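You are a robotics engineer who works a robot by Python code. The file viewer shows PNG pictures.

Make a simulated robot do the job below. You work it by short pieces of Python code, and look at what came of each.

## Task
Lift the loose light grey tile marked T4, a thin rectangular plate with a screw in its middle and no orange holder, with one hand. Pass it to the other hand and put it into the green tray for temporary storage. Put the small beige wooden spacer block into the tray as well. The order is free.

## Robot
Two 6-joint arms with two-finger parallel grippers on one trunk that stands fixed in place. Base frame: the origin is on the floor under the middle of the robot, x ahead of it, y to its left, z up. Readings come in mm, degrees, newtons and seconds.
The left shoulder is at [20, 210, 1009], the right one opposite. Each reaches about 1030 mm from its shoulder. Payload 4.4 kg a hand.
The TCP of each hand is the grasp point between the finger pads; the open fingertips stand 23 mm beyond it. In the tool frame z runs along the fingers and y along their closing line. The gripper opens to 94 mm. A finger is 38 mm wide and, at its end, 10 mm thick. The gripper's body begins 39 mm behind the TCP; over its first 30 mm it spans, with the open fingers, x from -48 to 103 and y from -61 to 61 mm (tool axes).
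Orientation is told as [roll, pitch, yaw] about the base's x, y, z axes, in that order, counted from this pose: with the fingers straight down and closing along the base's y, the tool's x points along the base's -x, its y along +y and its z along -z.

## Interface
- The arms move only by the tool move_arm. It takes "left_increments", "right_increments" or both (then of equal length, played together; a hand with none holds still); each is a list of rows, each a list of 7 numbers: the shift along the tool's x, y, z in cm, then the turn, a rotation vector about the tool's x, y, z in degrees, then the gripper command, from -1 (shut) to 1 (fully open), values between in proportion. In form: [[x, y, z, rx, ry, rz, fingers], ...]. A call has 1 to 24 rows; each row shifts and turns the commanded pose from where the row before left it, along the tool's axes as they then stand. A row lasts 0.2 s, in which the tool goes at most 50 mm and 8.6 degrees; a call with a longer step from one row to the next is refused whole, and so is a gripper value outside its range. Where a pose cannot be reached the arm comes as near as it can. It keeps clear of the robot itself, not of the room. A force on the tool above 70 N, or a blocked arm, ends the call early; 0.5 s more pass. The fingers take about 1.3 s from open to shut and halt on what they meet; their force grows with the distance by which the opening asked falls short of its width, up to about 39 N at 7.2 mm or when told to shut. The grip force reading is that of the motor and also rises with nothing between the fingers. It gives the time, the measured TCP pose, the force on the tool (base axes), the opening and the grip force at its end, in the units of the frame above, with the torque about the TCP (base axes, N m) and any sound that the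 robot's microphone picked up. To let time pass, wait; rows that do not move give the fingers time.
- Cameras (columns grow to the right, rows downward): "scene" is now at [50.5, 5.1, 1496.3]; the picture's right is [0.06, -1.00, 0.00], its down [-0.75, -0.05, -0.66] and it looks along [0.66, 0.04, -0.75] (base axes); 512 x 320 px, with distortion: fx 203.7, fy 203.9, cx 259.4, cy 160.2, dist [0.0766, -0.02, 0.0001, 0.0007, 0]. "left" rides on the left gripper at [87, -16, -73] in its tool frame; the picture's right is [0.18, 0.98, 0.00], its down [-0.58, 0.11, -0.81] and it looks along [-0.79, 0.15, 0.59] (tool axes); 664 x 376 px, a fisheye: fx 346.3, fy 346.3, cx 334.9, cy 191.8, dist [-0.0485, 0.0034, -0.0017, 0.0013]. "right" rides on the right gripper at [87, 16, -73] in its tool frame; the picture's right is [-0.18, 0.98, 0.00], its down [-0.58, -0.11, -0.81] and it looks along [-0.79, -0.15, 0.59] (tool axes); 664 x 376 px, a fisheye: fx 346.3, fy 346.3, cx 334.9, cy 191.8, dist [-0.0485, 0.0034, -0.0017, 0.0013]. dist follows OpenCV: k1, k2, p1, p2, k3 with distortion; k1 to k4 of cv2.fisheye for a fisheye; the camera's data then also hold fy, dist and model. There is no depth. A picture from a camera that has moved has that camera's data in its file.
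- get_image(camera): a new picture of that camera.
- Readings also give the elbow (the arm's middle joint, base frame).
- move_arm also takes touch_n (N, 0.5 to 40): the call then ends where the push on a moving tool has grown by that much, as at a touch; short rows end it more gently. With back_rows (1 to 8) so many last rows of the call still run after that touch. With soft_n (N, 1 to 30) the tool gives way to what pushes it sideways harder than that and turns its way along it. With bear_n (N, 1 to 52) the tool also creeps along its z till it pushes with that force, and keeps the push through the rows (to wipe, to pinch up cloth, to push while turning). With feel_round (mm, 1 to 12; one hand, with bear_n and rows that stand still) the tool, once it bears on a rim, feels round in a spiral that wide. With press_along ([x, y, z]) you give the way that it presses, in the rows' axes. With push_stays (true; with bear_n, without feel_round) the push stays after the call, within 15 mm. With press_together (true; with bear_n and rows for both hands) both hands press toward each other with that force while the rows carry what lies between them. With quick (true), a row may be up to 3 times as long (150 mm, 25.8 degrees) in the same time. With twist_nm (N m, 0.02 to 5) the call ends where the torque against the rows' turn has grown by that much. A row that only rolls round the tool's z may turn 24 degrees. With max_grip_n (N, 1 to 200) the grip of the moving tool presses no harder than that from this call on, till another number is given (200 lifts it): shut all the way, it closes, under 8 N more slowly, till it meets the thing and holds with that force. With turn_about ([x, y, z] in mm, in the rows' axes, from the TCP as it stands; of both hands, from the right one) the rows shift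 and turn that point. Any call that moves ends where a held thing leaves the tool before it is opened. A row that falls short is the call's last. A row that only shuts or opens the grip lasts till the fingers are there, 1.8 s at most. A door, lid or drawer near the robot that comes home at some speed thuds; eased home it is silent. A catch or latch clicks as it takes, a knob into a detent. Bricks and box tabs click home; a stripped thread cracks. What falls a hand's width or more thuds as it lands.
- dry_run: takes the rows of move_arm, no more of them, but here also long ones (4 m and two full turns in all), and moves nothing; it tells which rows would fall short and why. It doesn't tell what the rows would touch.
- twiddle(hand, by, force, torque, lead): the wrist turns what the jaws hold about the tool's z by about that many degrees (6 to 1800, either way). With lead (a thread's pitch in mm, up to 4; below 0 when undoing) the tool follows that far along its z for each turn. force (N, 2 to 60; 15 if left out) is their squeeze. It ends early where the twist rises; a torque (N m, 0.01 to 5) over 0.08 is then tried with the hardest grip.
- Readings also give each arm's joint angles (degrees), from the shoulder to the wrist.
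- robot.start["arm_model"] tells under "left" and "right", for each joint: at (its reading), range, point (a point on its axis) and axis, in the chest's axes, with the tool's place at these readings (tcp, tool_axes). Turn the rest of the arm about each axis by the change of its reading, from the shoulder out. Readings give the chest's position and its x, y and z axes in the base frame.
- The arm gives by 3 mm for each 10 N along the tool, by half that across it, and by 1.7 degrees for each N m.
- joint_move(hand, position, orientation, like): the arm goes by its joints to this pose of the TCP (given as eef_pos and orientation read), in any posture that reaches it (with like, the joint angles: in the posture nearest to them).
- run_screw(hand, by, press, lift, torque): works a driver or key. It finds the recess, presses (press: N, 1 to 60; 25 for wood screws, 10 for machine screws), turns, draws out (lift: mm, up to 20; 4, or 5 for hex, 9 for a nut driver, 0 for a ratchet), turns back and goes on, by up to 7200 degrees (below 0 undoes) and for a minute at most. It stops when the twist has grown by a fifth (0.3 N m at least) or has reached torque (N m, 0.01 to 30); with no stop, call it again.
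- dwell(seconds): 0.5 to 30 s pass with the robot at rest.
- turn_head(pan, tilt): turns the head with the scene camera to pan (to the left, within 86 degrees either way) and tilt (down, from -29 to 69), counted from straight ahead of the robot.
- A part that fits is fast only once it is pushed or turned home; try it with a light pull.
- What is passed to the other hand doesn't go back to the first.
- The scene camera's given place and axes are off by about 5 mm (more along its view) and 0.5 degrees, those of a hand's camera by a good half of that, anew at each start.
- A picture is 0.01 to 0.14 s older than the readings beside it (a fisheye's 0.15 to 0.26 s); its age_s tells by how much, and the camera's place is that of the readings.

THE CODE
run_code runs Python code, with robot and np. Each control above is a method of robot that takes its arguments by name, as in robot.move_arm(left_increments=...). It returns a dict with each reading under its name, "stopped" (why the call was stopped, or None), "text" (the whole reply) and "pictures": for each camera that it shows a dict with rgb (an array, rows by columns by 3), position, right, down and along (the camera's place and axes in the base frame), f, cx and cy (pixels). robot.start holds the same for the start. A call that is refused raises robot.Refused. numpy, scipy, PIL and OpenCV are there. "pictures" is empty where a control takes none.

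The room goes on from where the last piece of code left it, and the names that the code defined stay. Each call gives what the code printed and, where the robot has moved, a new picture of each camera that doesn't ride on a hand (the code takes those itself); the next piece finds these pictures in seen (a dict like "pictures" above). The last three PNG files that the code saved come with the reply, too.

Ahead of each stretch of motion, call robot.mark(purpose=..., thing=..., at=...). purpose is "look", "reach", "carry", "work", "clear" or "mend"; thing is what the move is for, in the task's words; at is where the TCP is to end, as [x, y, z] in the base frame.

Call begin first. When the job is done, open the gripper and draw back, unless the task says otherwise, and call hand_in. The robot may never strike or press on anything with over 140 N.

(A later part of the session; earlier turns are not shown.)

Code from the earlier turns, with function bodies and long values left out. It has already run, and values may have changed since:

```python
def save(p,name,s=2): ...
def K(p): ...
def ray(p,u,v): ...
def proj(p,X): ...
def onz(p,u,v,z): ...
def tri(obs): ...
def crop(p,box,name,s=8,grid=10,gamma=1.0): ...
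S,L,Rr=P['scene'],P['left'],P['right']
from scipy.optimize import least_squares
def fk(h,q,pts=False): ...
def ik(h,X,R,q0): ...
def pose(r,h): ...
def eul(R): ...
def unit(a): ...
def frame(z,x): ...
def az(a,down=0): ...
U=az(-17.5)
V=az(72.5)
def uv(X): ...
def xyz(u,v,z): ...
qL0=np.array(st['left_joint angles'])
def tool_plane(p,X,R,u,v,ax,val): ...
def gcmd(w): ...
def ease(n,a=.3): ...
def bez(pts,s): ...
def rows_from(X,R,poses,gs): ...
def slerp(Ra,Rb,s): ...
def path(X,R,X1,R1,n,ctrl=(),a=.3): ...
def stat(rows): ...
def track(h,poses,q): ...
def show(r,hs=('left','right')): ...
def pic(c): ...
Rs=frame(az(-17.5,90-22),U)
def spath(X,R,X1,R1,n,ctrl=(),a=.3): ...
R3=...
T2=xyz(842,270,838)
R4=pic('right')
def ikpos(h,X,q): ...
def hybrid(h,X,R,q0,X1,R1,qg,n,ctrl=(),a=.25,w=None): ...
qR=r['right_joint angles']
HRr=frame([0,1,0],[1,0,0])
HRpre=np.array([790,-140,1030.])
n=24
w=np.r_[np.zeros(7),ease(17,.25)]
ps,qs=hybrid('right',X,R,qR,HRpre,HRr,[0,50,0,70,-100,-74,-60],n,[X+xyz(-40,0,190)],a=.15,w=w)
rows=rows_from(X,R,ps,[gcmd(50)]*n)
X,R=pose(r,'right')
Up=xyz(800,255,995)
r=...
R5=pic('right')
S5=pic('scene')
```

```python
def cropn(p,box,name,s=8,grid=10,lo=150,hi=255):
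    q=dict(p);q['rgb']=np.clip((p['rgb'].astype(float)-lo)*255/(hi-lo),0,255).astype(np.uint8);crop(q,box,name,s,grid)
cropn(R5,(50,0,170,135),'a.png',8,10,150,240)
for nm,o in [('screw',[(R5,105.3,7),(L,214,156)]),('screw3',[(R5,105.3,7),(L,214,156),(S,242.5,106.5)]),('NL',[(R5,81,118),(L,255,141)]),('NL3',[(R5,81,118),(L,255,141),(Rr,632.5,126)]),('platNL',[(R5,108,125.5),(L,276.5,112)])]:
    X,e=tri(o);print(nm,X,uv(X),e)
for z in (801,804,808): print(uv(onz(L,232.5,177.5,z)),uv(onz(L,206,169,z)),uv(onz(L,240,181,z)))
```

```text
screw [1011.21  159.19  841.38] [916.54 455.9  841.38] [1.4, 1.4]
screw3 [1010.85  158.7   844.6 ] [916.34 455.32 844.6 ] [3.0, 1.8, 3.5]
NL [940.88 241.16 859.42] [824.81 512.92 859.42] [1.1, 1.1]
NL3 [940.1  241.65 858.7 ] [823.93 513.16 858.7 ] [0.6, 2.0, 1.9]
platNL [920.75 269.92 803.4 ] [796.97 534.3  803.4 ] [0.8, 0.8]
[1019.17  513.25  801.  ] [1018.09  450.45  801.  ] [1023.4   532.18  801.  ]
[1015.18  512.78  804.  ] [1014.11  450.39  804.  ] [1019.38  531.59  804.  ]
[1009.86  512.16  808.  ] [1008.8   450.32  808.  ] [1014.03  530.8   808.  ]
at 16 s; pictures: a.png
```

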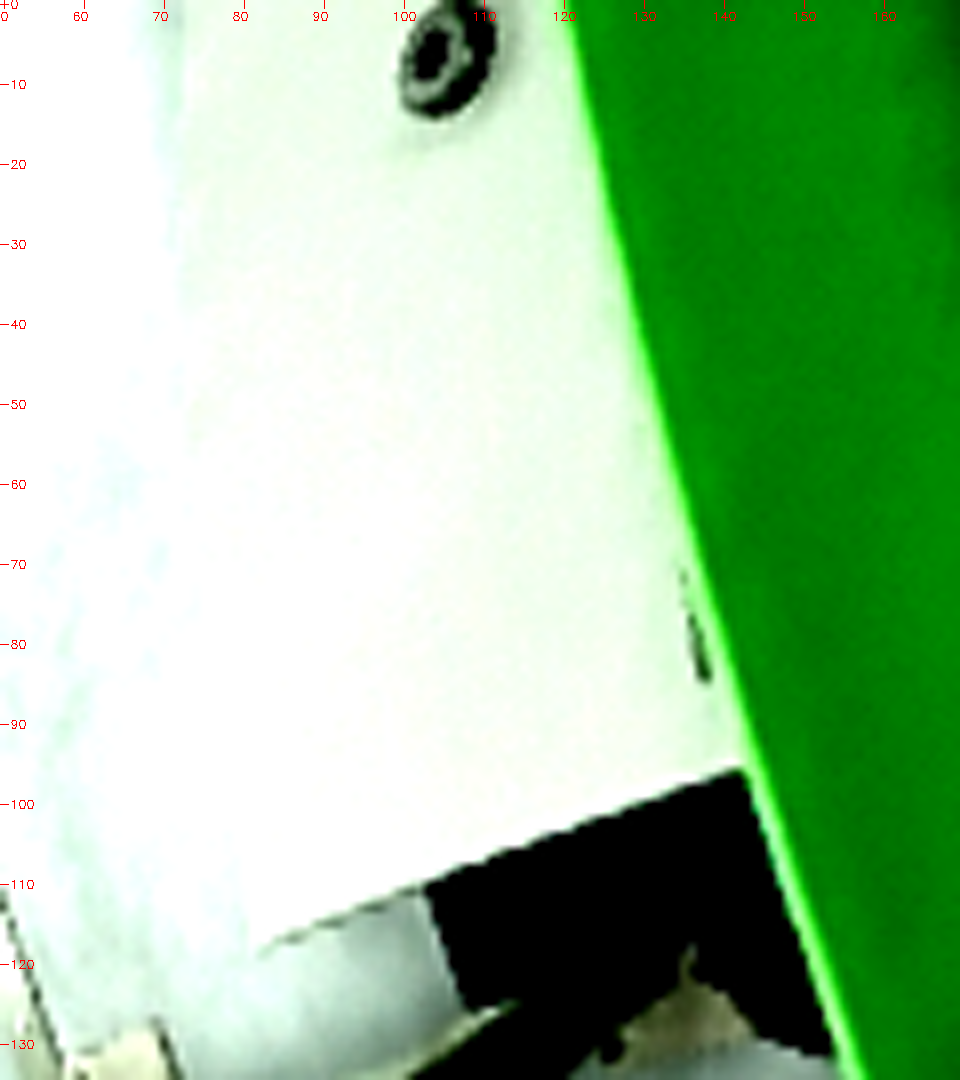

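```python
print([uv(onz(R5,u,v,859)) for u,v in [(84,117),(103,109.7),(142,95.3)]],[uv(onz(L,u,v,859)) for u,v in [(255,141),(214,127)]])
Rt=frame(az(-17.5,15.8),V)
Gt=xyz(824.5,459,857.5)+12*Rt[:,2]
preT=Gt-72*Rt[:,2]
qpre,e=ik('left',preT,Rt,[0,60,0,50,0,-30,-90]);print(preT,uv(preT),eul(Rt),qpre,e)
for s in np.linspace(0,1,11):
    X,R,pt=fk('left',qL0+(qpre-qL0)*s,True);print(uv(X).round(0),uv(X+R@[-48,0,-50]).round(0),uv(pt[5]).round(0))
XL,RL=pose(r,'left')
ps,qs=hybrid('left',XL,RL,qL0,preT,Rt,qpre,22,[preT-110*Rt[:,2]],a=.2)
rows=rows_from(XL,RL,ps,np.linspace(1,gcmd(36),22));print(stat(rows))
print(np.c_[np.array([uv(p[0]) for p in ps]),qs].round(0))
print(robot.dry_run(left_increments=rows)['text'])
print('right pts',[uv(p).round(0) for p in fk('right',r['right_joint angles'],True)[2][3:]])
```

```text
[array([824.03, 506.9 , 859.  ]), array([823.5 , 476.51, 859.  ]), array([823.29, 424.9 , 859.  ])] [array([826.47, 513.75, 859.  ]), array([825.17, 439.49, 859.  ])]
[869.3  207.18 873.84] [766.77 459.   873.84] [  74.2    0.  -107.5] [  0.66  59.36   0.    85.83 -18.99 -35.5  -99.02] 0.0
[ 484.  484. 1187.] [ 530.  498. 1237.] [ 485.  484. 1364.]
[ 531.  483. 1149.] [ 572.  488. 1205.] [ 509.  484. 1325.]
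[ 575.  482. 1113.] [ 609.  478. 1173.] [ 530.  484. 1284.]
[ 616.  480. 1078.] [ 639.  467. 1142.] [ 549.  483. 1242.]
[ 652.  478. 1044.] [ 664.  456. 1109.] [ 565.  481. 1198.]
[ 684.  475. 1012.] [ 684.  446. 1075.] [ 578.  480. 1153.]
[711. 472. 981.] [ 698.  437. 1040.] [ 588.  477. 1108.]
[734. 468. 952.] [ 708.  429. 1003.] [ 594.  474. 1062.]
[750. 465. 925.] [715. 422. 965.] [ 598.  470. 1015.]
[761. 462. 899.] [718. 416. 927.] [599. 465. 969.]
[767. 459. 874.] [719. 411. 887.] [596. 459. 922.]
(22, np.float64(24.5), np.float64(7.9))
[[ 485.  482. 1186.   -9.   22.    0.   86.  -20.   76.   14.]
 [ 490.  482. 1179.   -9.   22.    0.   87.  -20.   74.   12.]
 [ 497.  481. 1167.   -8.   22.    0.   88.  -20.   70.    8.]
 [ 508.  479. 1151.   -8.   23.    0.   90.  -20.   65.    3.]
 [ 521.  478. 1131.   -7.   24.    0.   92.  -20.   59.   -4.]
 [ 534.  476. 1111.   -7.   25.    0.   93.  -20.   52.  -10.]
 [ 548.  474. 1090.   -6.   26.    0.   95.  -20.   46.  -17.]
 [ 562.  473. 1070.   -5.   27.    0.   96.  -20.   40.  -23.]
 [ 576.  471. 1051.   -4.   29.    0.   97.  -20.   33.  -29.]
 [ 591.  470. 1031.   -4.   31.    0.   98.  -20.   27.  -36.]
 [ 606.  468. 1012.   -3.   33.    0.   99.  -20.   21.  -42.]
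 [ 621.  467.  993.   -2.   35.    0.   99.  -20.   14.  -49.]
 [ 637.  465.  974.   -2.   37.    0.   99.  -20.    8.  -55.]
 [ 653.  464.  956.   -1.   40.    0.   98.  -19.    1.  -62.]
 [ 671.  463.  939.   -1.   43.    0.   98.  -19.   -5.  -68.]
 [ 688.  462.  922.   -0.   46.    0.   96.  -19.  -11.  -75.]
 [ 707.  461.  906.    0.   49.    0.   95.  -19.  -18.  -81.]
 [ 727.  460.  893.    0.   52.    0.   92.  -19.  -24.  -87.]
 [ 744.  459.  883.    1.   55.    0.   90.  -19.  -29.  -92.]
 [ 756.  459.  877.    1.   58.    0.   88.  -19.  -33.  -96.]
 [ 764.  459.  875.    1.   59.    0.   86.  -19.  -35.  -98.]
 [ 767.  459.  874.    1.   59.    0.   86.  -19.  -35.  -99.]]
every row is in reach
right pts [array([ 433.,   28., 1227.]), array([ 525.,  114., 1222.]), array([ 734.,  257., 1157.]), array([ 760.,  257., 1092.])]
at 16 s; pictures: scene
```

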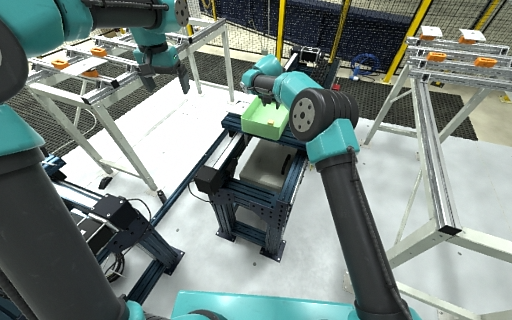

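```python
robot.mark(purpose='reach',thing='light grey tile T4',at=Gt.tolist())
preT=preT+3*V
r=robot.joint_move(hand='left',position=preT.tolist(),orientation=eul(Rt).tolist(),like=qpre.tolist());show(r)
L1=pic('left');save(L1,'a.png');R6=pic('right');save(R6,'b.png')
```

```text
t 19.9 stopped None
left eef_pos=[870.2, 210.7, 874.1] orientation=[74.1, 0.0, -107.5] contact_force=[0.3, 0.1, 0.5] moment=[0.01, -0.01, 0.01] width=94.0 grasp_force=0.0 joint angles=[1.0, 59.4, 0.0, 85.6, -19.5, -35.1, -98.5]
right eef_pos=[839.8, 3.6, 992.8] orientation=[0.3, 22.1, 162.4] contact_force=[-0.2, -0.1, -1.0] moment=[0.03, -0.02, 0.0] width=49.8 grasp_force=0.0 joint angles=[-23.6, 63.9, 0.0, 56.0, -39.9, 56.8, -121.1]
at 20 s; pictures: scene, a.png, b.png
```

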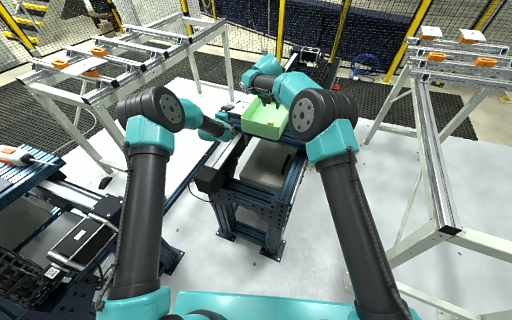

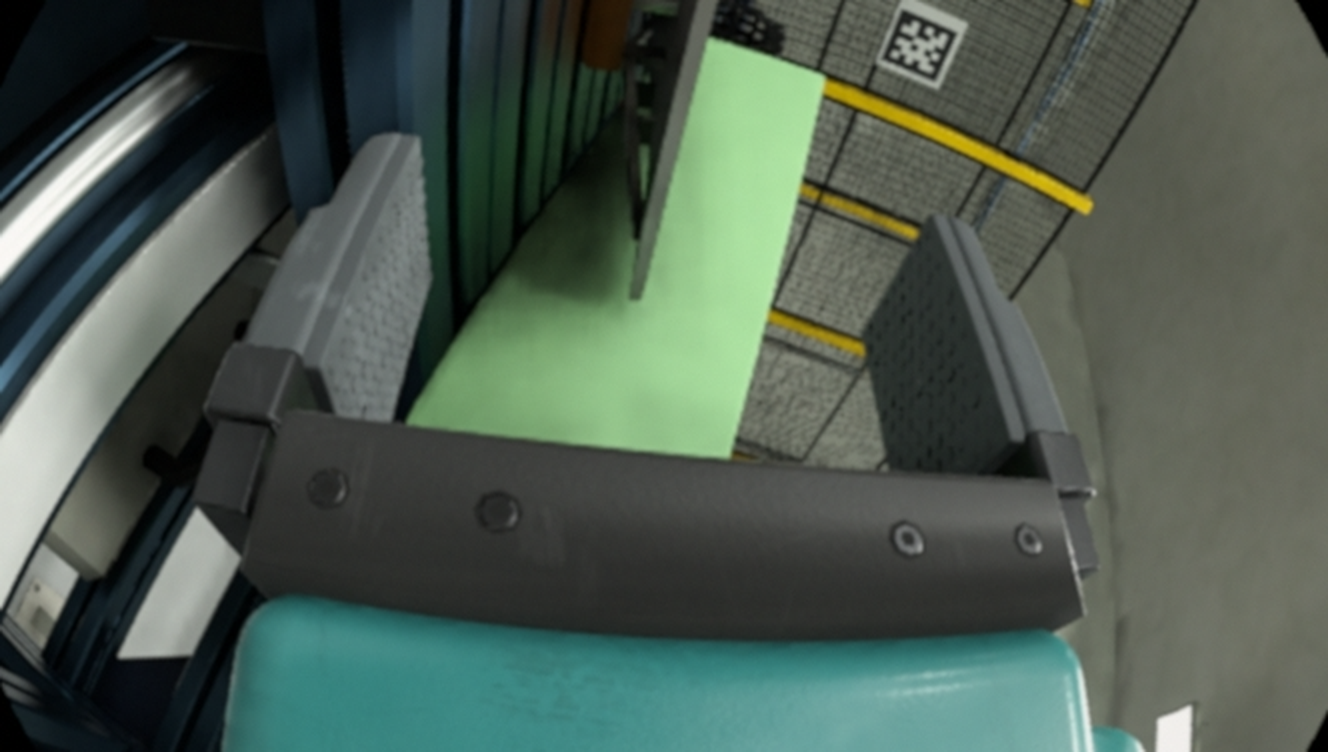

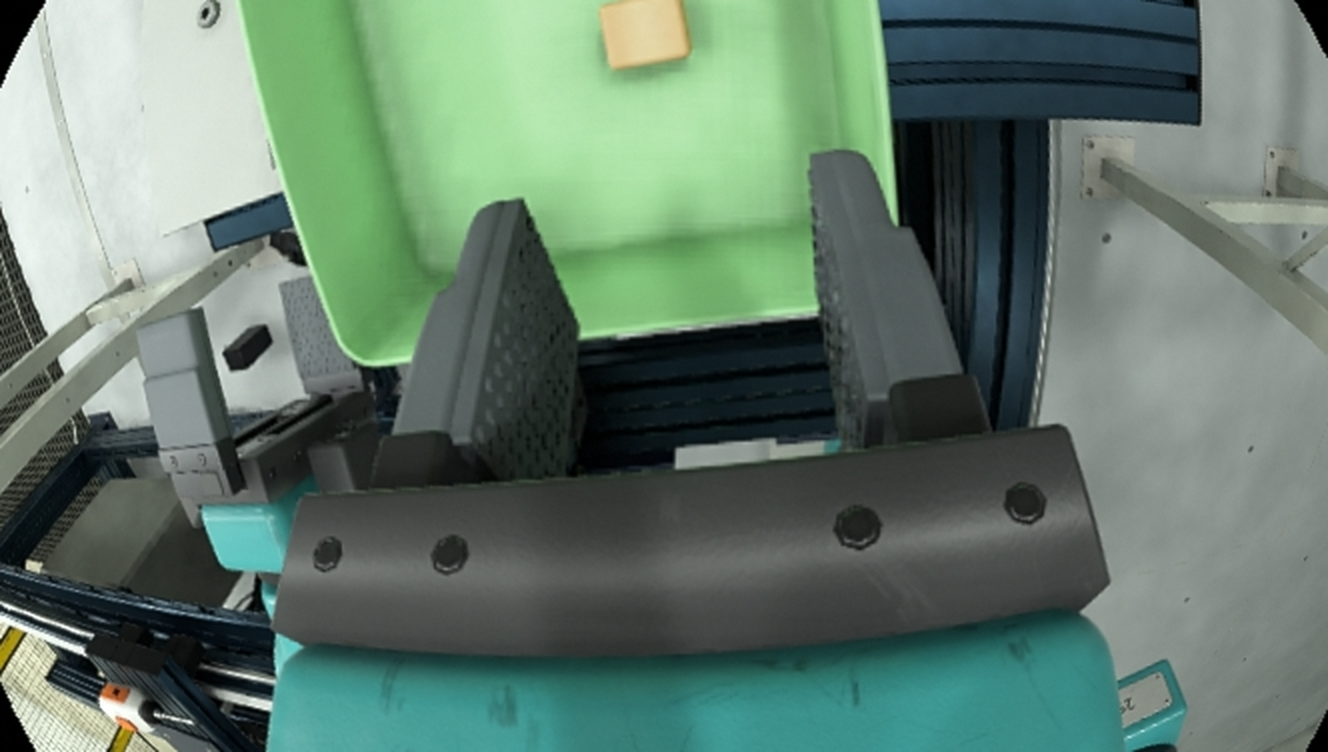

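```python
ims=[pic('left') for _ in range(6)]
L1=dict(ims[0]);L1['rgb']=np.mean([i['rgb'] for i in ims],0).astype(np.uint8)
crop(L1,(250,0,380,160),'a.png',7,10,gamma=.5)
XL,RL=pose(r,'left')
def onu(p,u,v,uu):
    o,d=ray(p,u,v);return o+d*(uu-o@U)/(d@U)
for a in [(357.5,0),(345,50),(332,100),(320.5,149),(315,149),(348,0)]: print(a,uv(onu(L1,*a,824.5)),tool_plane(L1,XL,RL,*a,2,60))
print(proj(L1,xyz(916,456,835)),proj(L1,xyz(907,456,803)))
S6=pic('scene');save(S6,'b.png',3)
```

```text
(357.5, 0) [824.5  497.54 858.36] [34.93  0.73 60.  ]
(345, 50) [824.5  472.21 858.4 ] [ 9.6   0.77 60.  ]
(332, 100) [824.5  442.58 858.  ] [-19.94   0.37  60.  ]
(320.5, 149) [824.5  406.59 857.96] [-55.89   0.33  60.  ]
(315, 149) [824.5  405.14 854.88] [-56.45  -2.72  60.  ]
(348, 0) [824.5  496.35 854.6 ] [34.13 -3.   60.  ]
[340.9    5.14] [293.17  -1.63]
at 20 s; pictures: a.png, b.png
```

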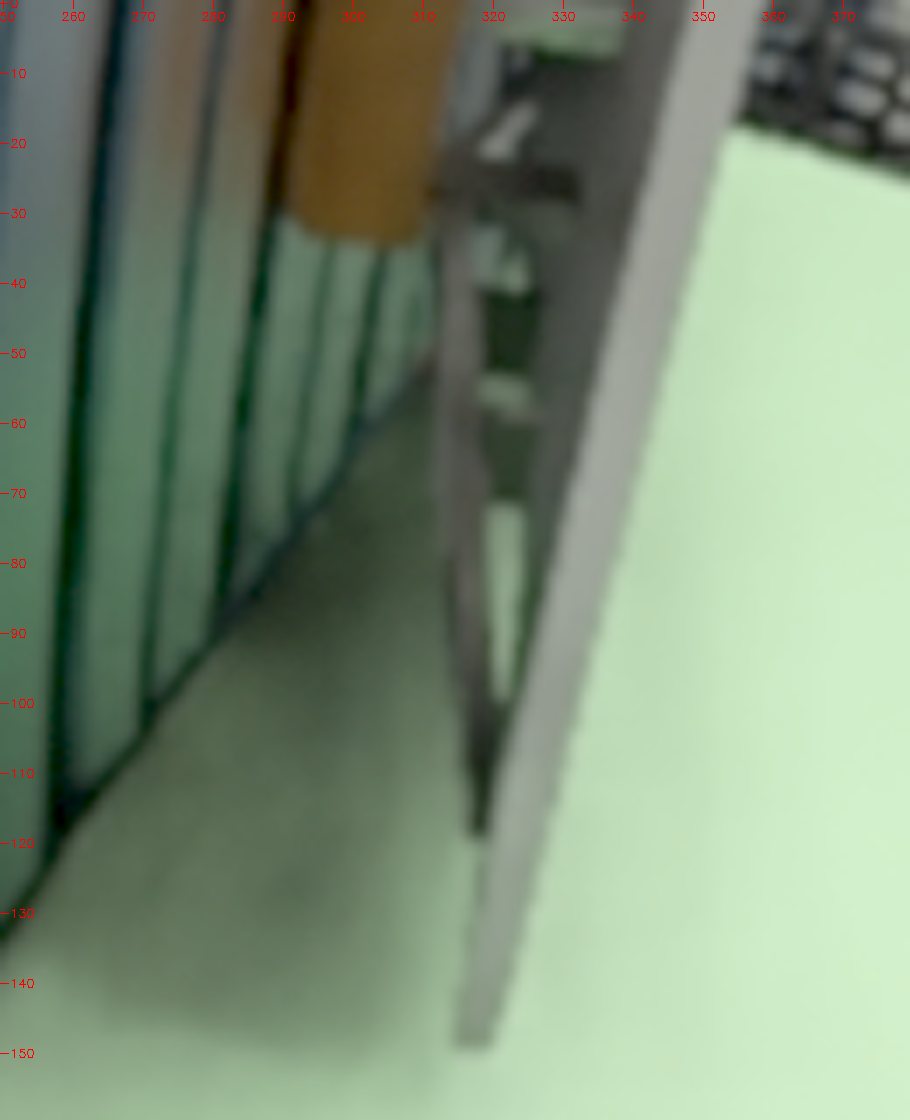

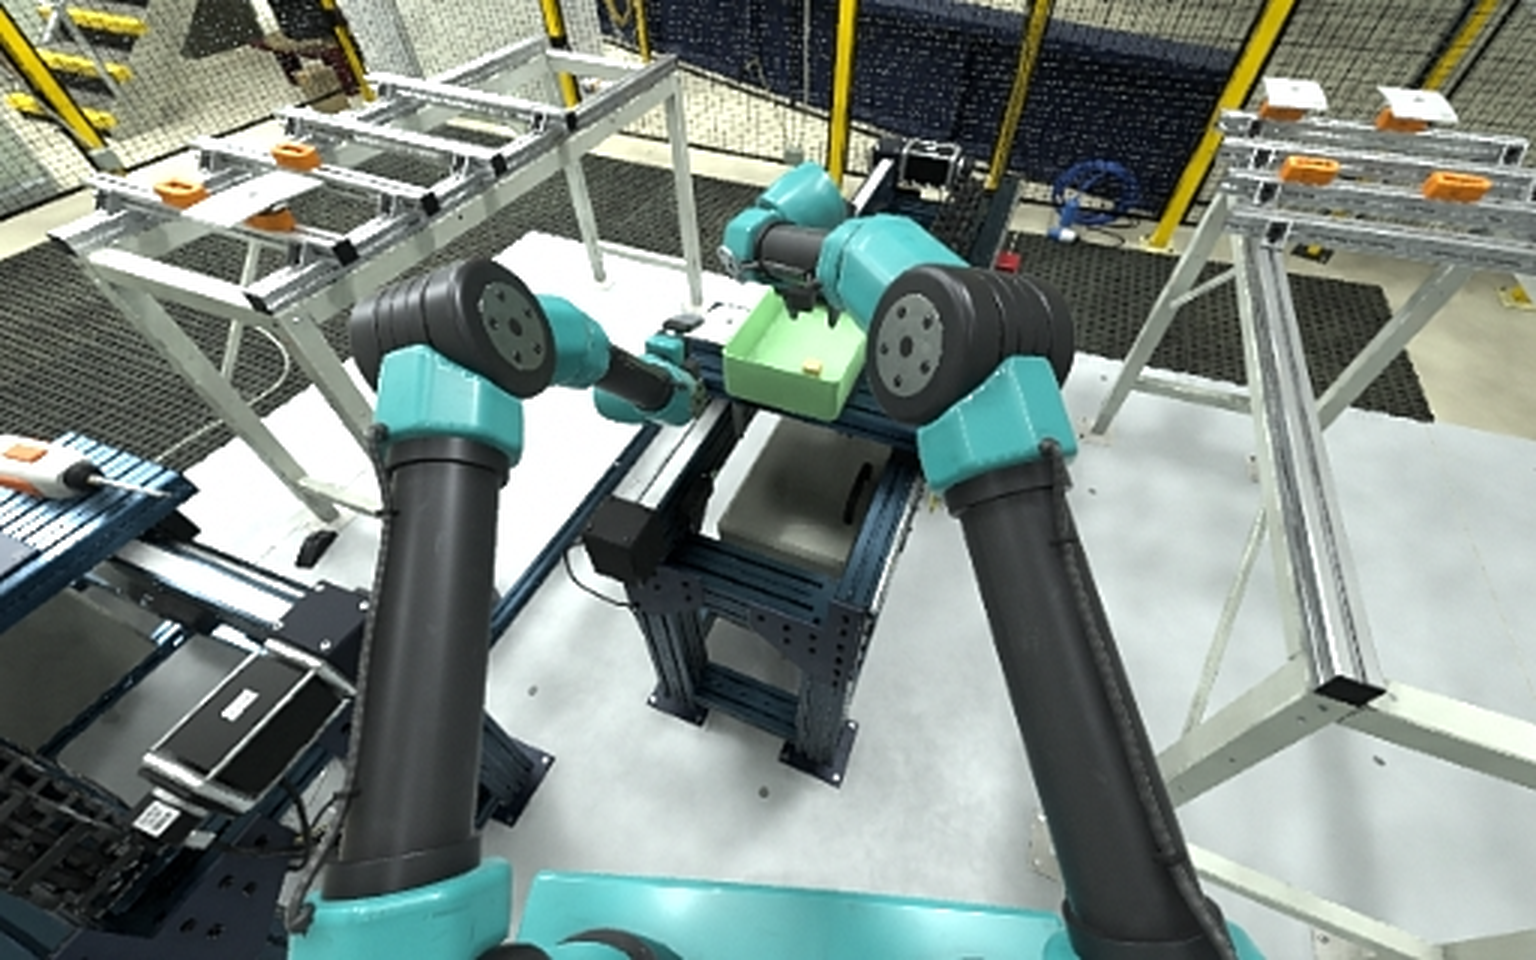

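```python
def avg(c,n=6):
    ims=[pic(c) for _ in range(n)];p=dict(ims[0]);p['rgb']=np.mean([i['rgb'] for i in ims],0).astype(np.uint8);return p
S6=avg('scene');R6=avg('right')
crop(S6,(0,130,90,220),'a.png',10,10)
crop(R6,(0,270,150,376),'b.png',7,10)
cropn(R6,(110,50,160,105),'c.png',16,5,120,240)
```

```text
at 20 s; pictures: a.png, b.png, c.png
```

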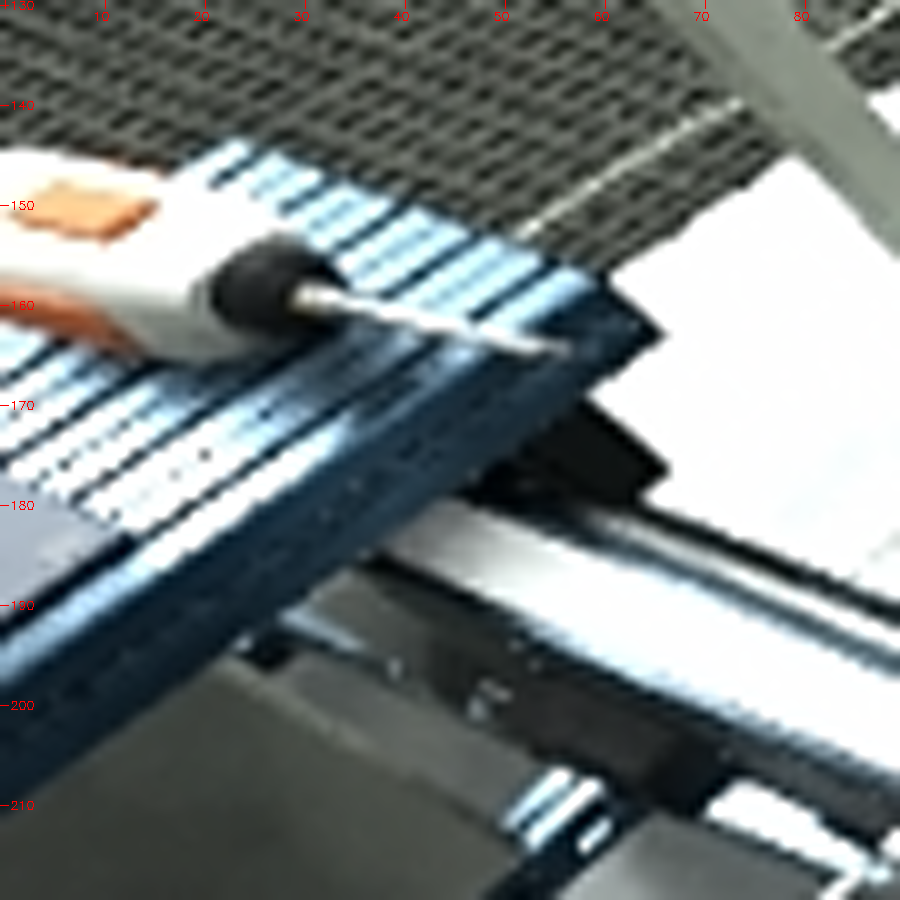

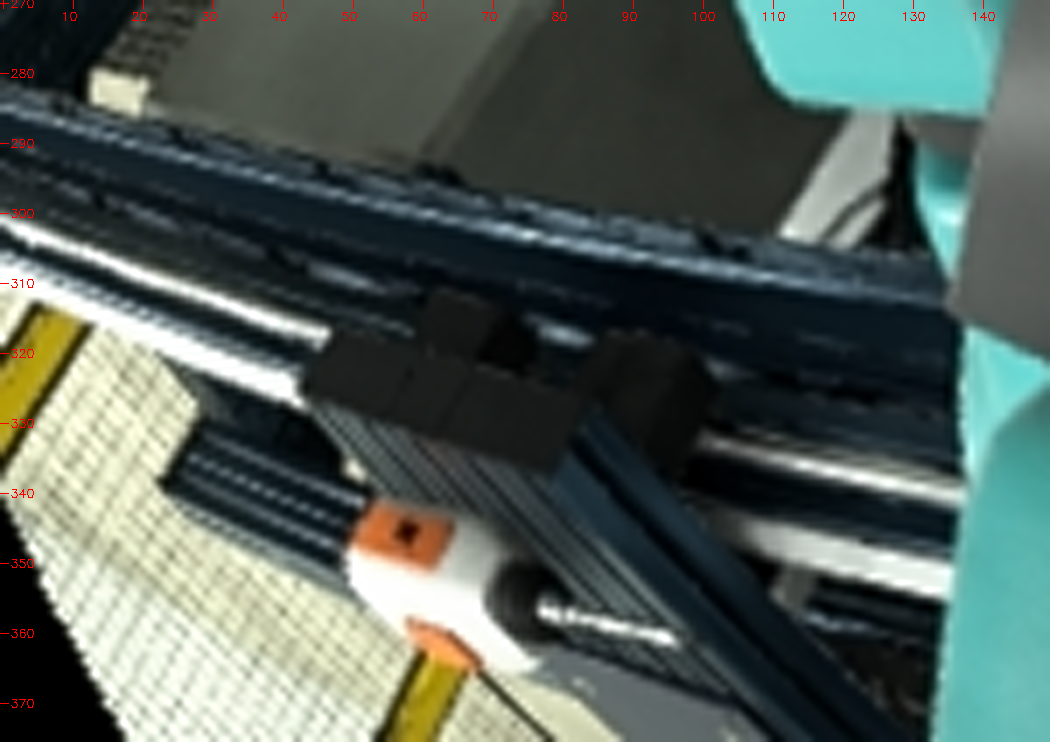

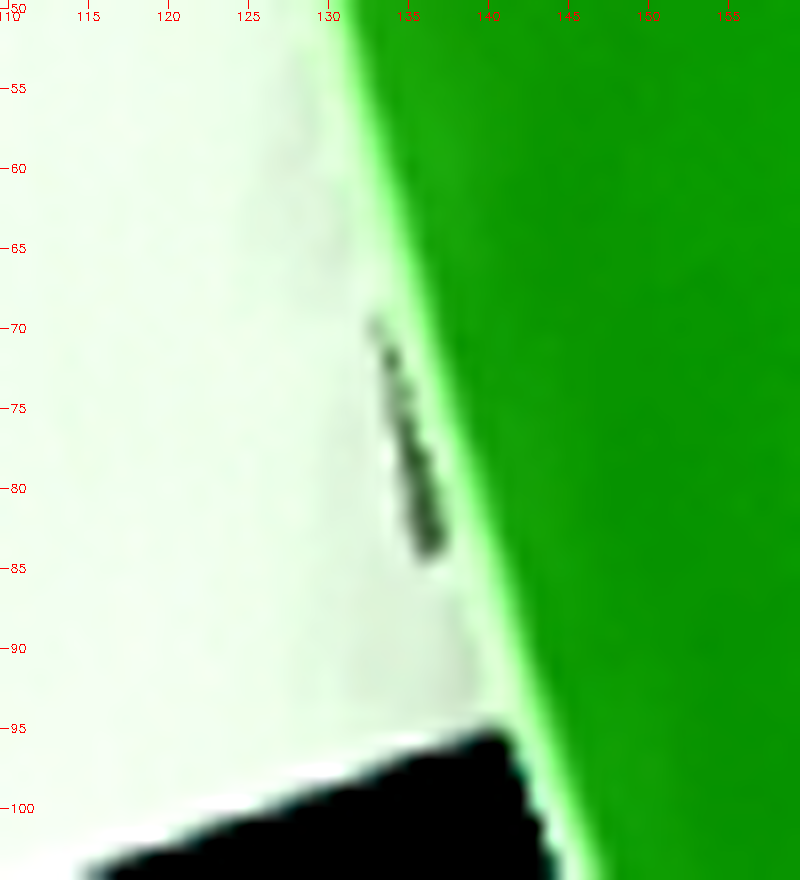

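```python
print('rib end',tool_plane(L1,XL,RL,318,119,1,-4.5))
Gt=xyz(824.5,460,856.8)+10*Rt[:,2]
rows=rows_from(XL,RL,path(XL,RL,Gt,Rt,9,a=.45),[gcmd(w) for w in (78,62,48,36,30,30,30,30,30)])
robot.mark(purpose='reach',thing='light grey tile T4',at=Gt.tolist())
r=robot.move_arm(left_increments=rows);show(r,['left']);print(Gt)
L2=avg('left');save(L2,'a.png');R7=avg('right');save(R7,'b.png')
crop(L2,(230,0,430,240),'c.png',4,20,gamma=.55)
```

```text
rib end [-33.34  -4.5   59.6 ]
t 22.1 stopped None
left eef_pos=[932.7, 187.1, 854.5] orientation=[74.3, 0.0, -107.5] contact_force=[0.2, -0.1, 0.9] moment=[-0.04, 0.0, 0.0] width=29.6 grasp_force=0.1 joint angles=[-0.1, 68.1, 0.0, 69.2, -22.1, -28.1, -94.6]
[933.84 187.88 854.08]
at 22 s; pictures: scene, a.png, b.png, c.png
```

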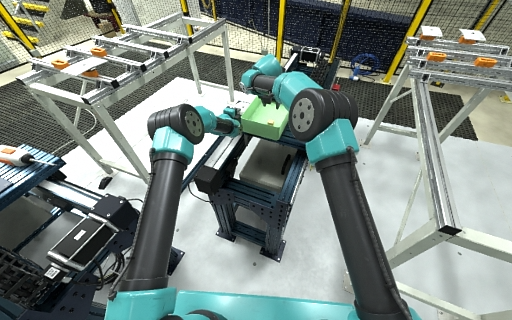

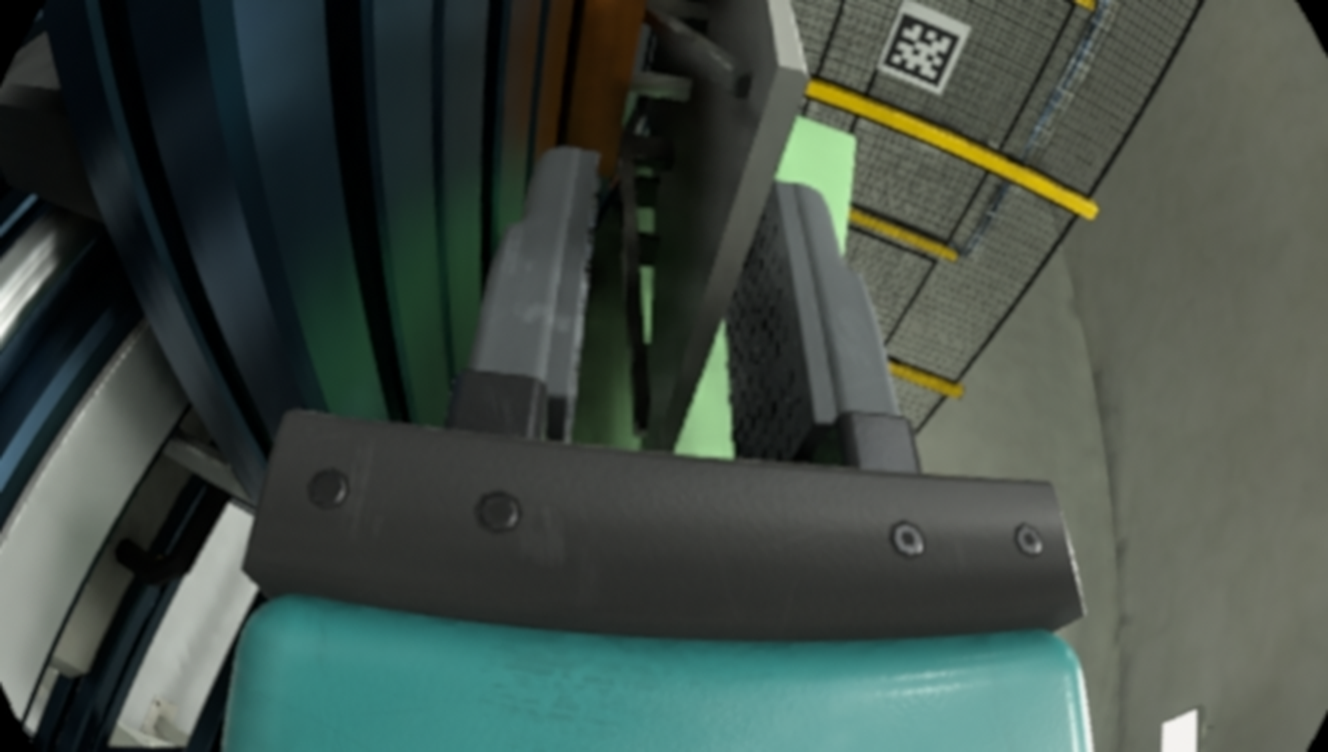

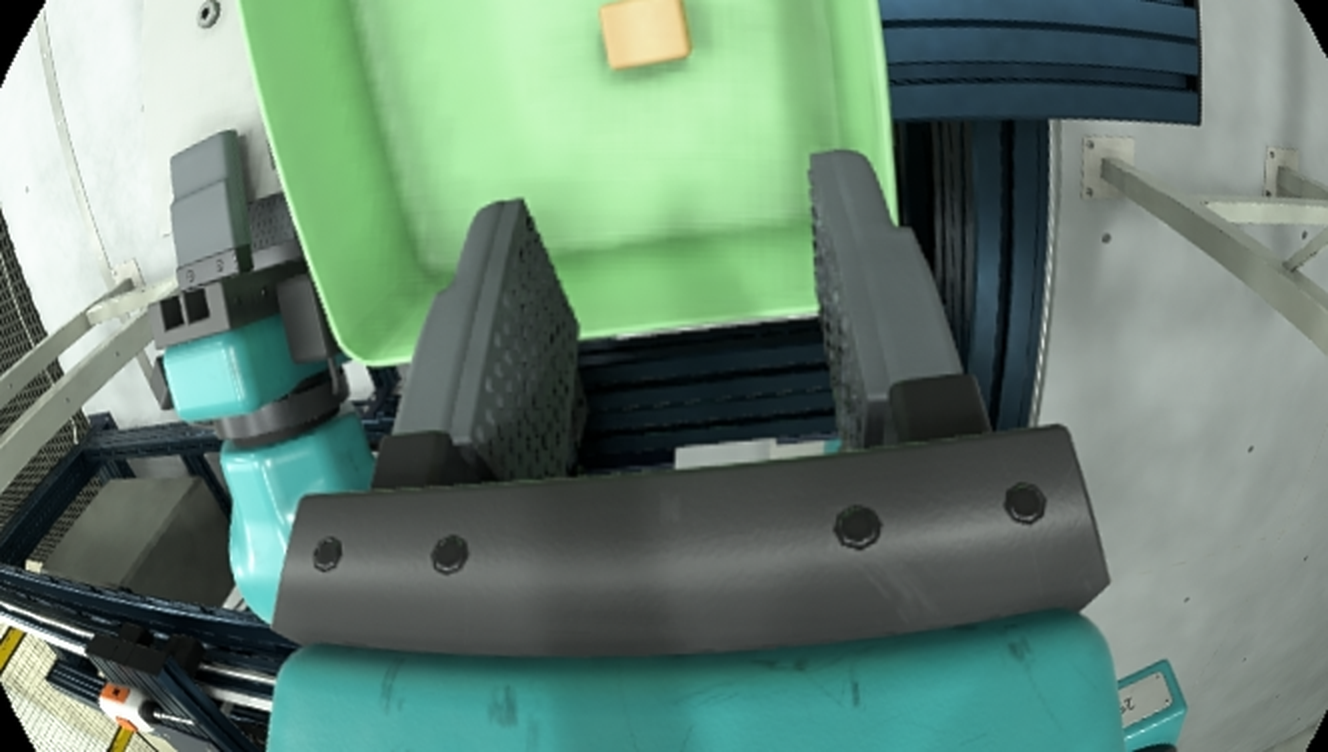

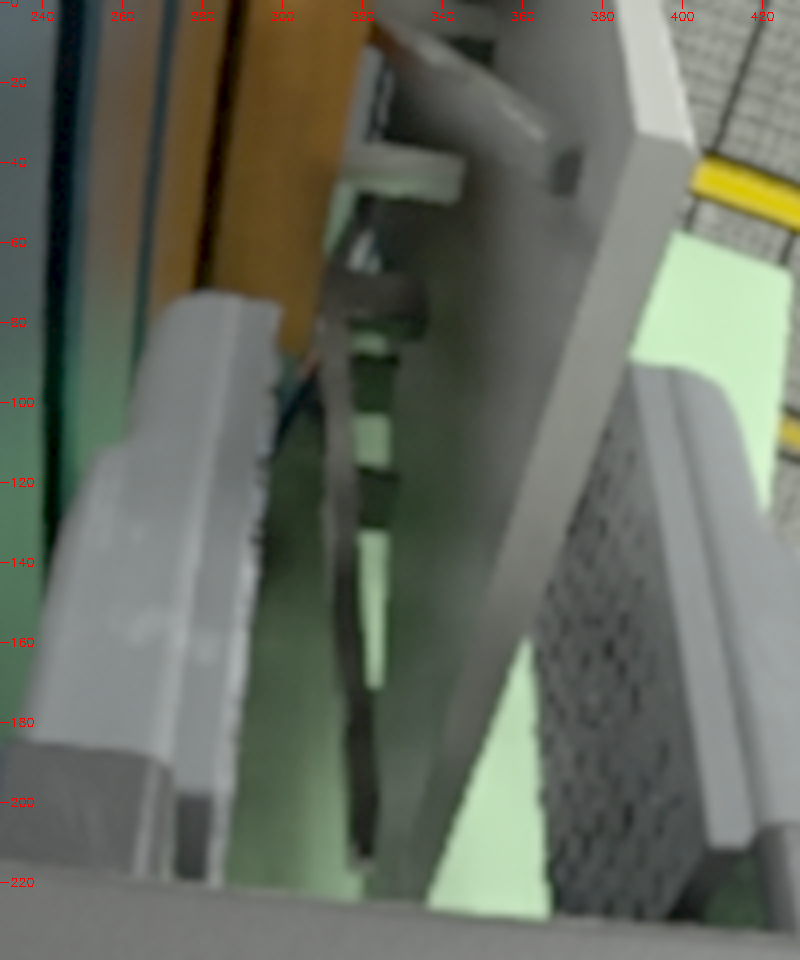

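```python
XL,RL=pose(r,'left')
def tt(o):
    X,e=tri(o);return RL.T@(X-XL),e
print('rib end R',tt([(L1,318,119),(L2,320,215)]),tool_plane(L2,XL,RL,323,215,1,-3))
print('rib end L',tool_plane(L2,XL,RL,374,43,1,-3))
print('post',tt([(L1,322,26),(L2,323,73)]),tool_plane(L2,XL,RL,336,76,1,-3))
print('corner',tool_plane(L2,XL,RL,404,36,2,-9),tool_plane(L2,XL,RL,389,33,2,-9),tt([(L2,404,36),(R5,81,118)]))
print('edge',tool_plane(L2,XL,RL,392,0,0,53),tool_plane(L2,XL,RL,360,160,2,-9),tool_plane(L2,XL,RL,337,225,2,-9))
print('foot',tt([(L1,310,34),(L2,307,88)]))
print('screw',tool_plane(L2,XL,RL,345,44,0,-2),tool_plane(L2,XL,RL,316,40,0,-2),tool_plane(L2,XL,RL,286,38,0,-2))
```

```text
rib end R (array([-50.72,  -0.34,  14.24]), [1.3, 1.3]) [-13.48  -3.    -9.24]
rib end L [53.7  -3.   -8.79]
post (array([-28.68,  -4.48,  98.83]), [1.3, 1.3]) [11.19 -3.   39.01]
corner [57.05  2.66 -9.  ] [56.96 -0.62 -9.  ] (array([56.19,  1.34, -9.46]), [1.6, 1.6])
edge [53.    5.89 24.3 ] [16.64  2.79 -9.  ] [-19.66   3.15  -9.  ]
foot (array([-28.38, -12.81,  81.31]), [1.1, 1.1])
screw [-2.    4.49 91.41] [ -2.   -11.16  90.92] [ -2.   -27.    88.94]
at 22 s; pictures: none, as the robot has not moved
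```

```python
r=robot.move_arm(left_increments=[[0,0,0,0,0,0,-1]]);show(r,['left'])
L3=avg('left');save(L3,'a.png');R8=avg('right');crop(R8,(40,0,240,200),'b.png',4,20)
```

```text
t 22.9 stopped None
left eef_pos=[934.0, 186.6, 858.0] orientation=[75.9, 0.2, -107.5] contact_force=[1.5, 0.3, 6.3] moment=[-0.29, -1.08, -0.03] width=4.5 grasp_force=39.0 joint angles=[-0.1, 68.2, 0.0, 69.3, -22.3, -29.8, -94.6]
at 23 s; pictures: scene, a.png, b.png
```

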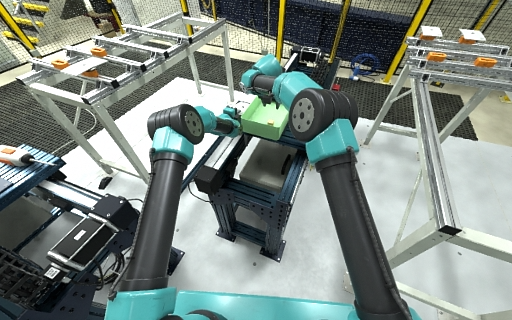

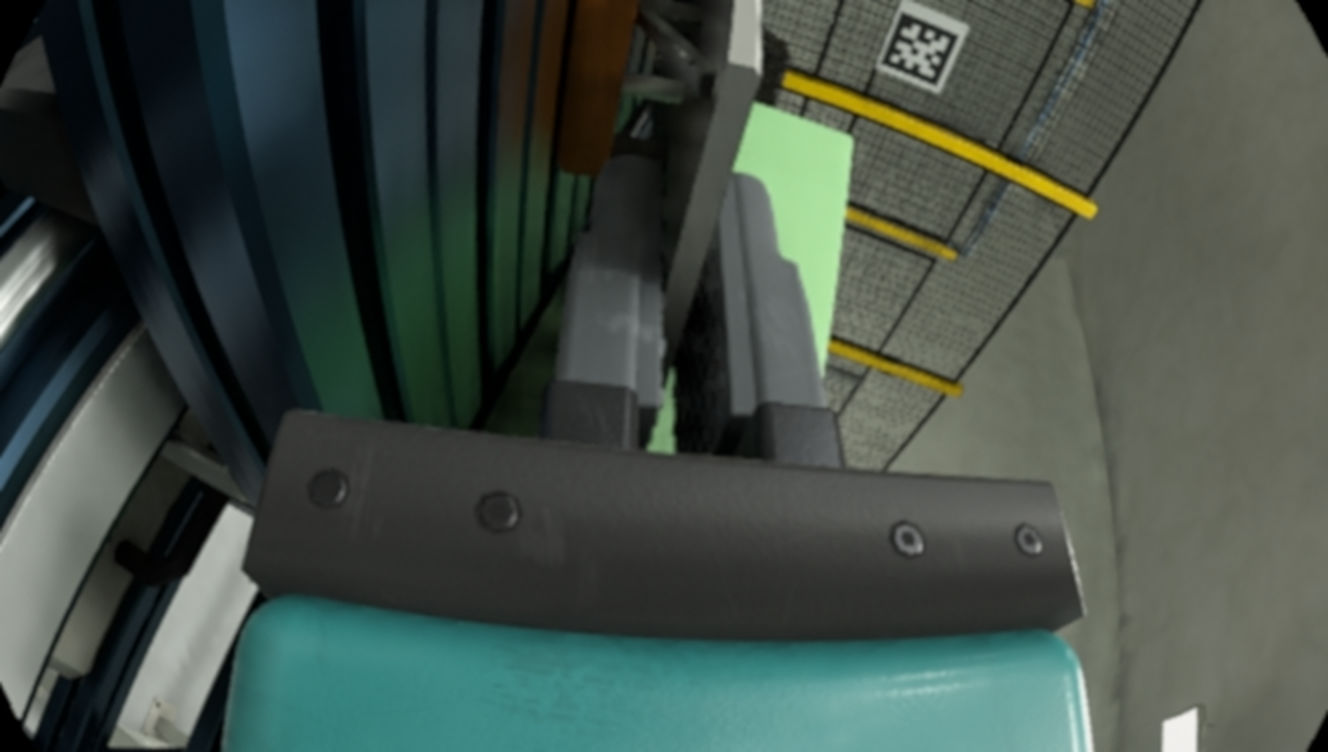

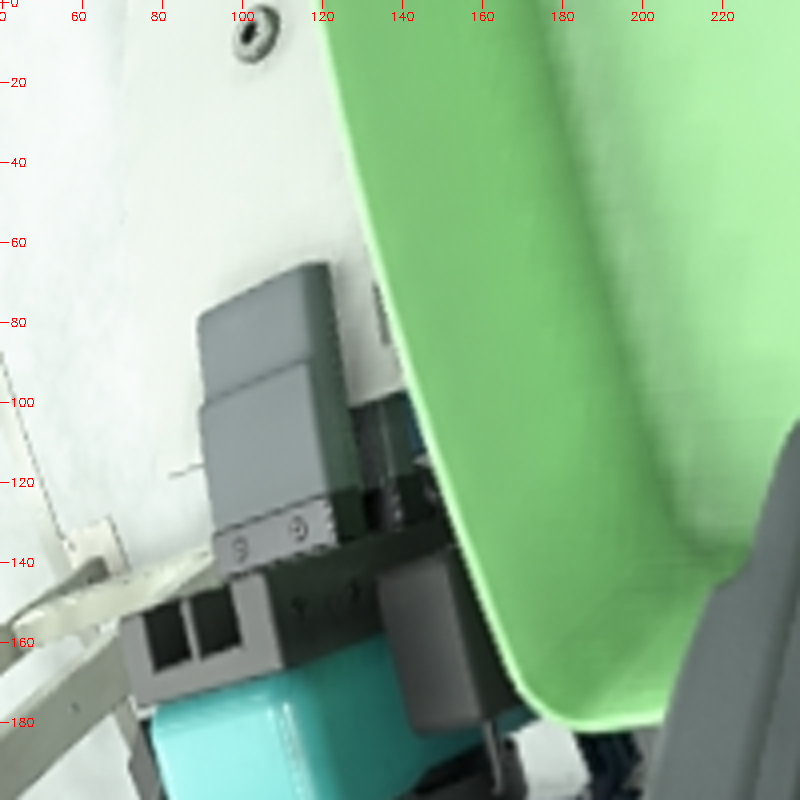

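```python
X,R=Gt,Rt
Lup=xyz(795,465,1000);Rl=frame(U,V)
ps=spath(X,R,Lup,Rl,12,[X+xyz(-3,3,90)],a=.35)
rows=rows_from(X,R,ps,[-1]*12);print(stat(rows),track('left',ps,r['left_joint angles'])[-1])
robot.mark(purpose='carry',thing='light grey tile T4',at=Lup.tolist())
r=robot.move_arm(left_increments=rows);show(r);print(Lup)
L4=avg('left');save(L4,'a.png');R9=avg('right');save(R9,'b.png');S9=avg('scene');crop(S9,(170,50,310,150),'c.png',8)
```

```text
(12, np.float64(19.6), np.float64(2.0)) [ -1.47  54.98   0.    82.32 -22.06 -43.34 -94.35   0.  ]
t 25.6 stopped None
left eef_pos=[897.4, 203.0, 999.5] orientation=[90.1, -0.2, -107.5] contact_force=[0.4, 0.7, -1.4] moment=[0.03, 0.18, 0.0] width=3.8 grasp_force=39.0 joint angles=[-1.4, 55.1, 0.0, 82.2, -22.0, -43.5, -94.4]
right eef_pos=[839.8, 3.6, 992.7] orientation=[0.3, 22.1, 162.4] contact_force=[-0.5, -0.2, -0.1] moment=[-0.01, 0.0, 0.01] width=49.8 grasp_force=0.1 joint angles=[-23.6, 63.9, 0.0, 56.0, -39.9, 56.8, -121.1]
[ 898.03  204.42 1000.  ]
at 26 s; pictures: scene, a.png, b.png, c.png
```

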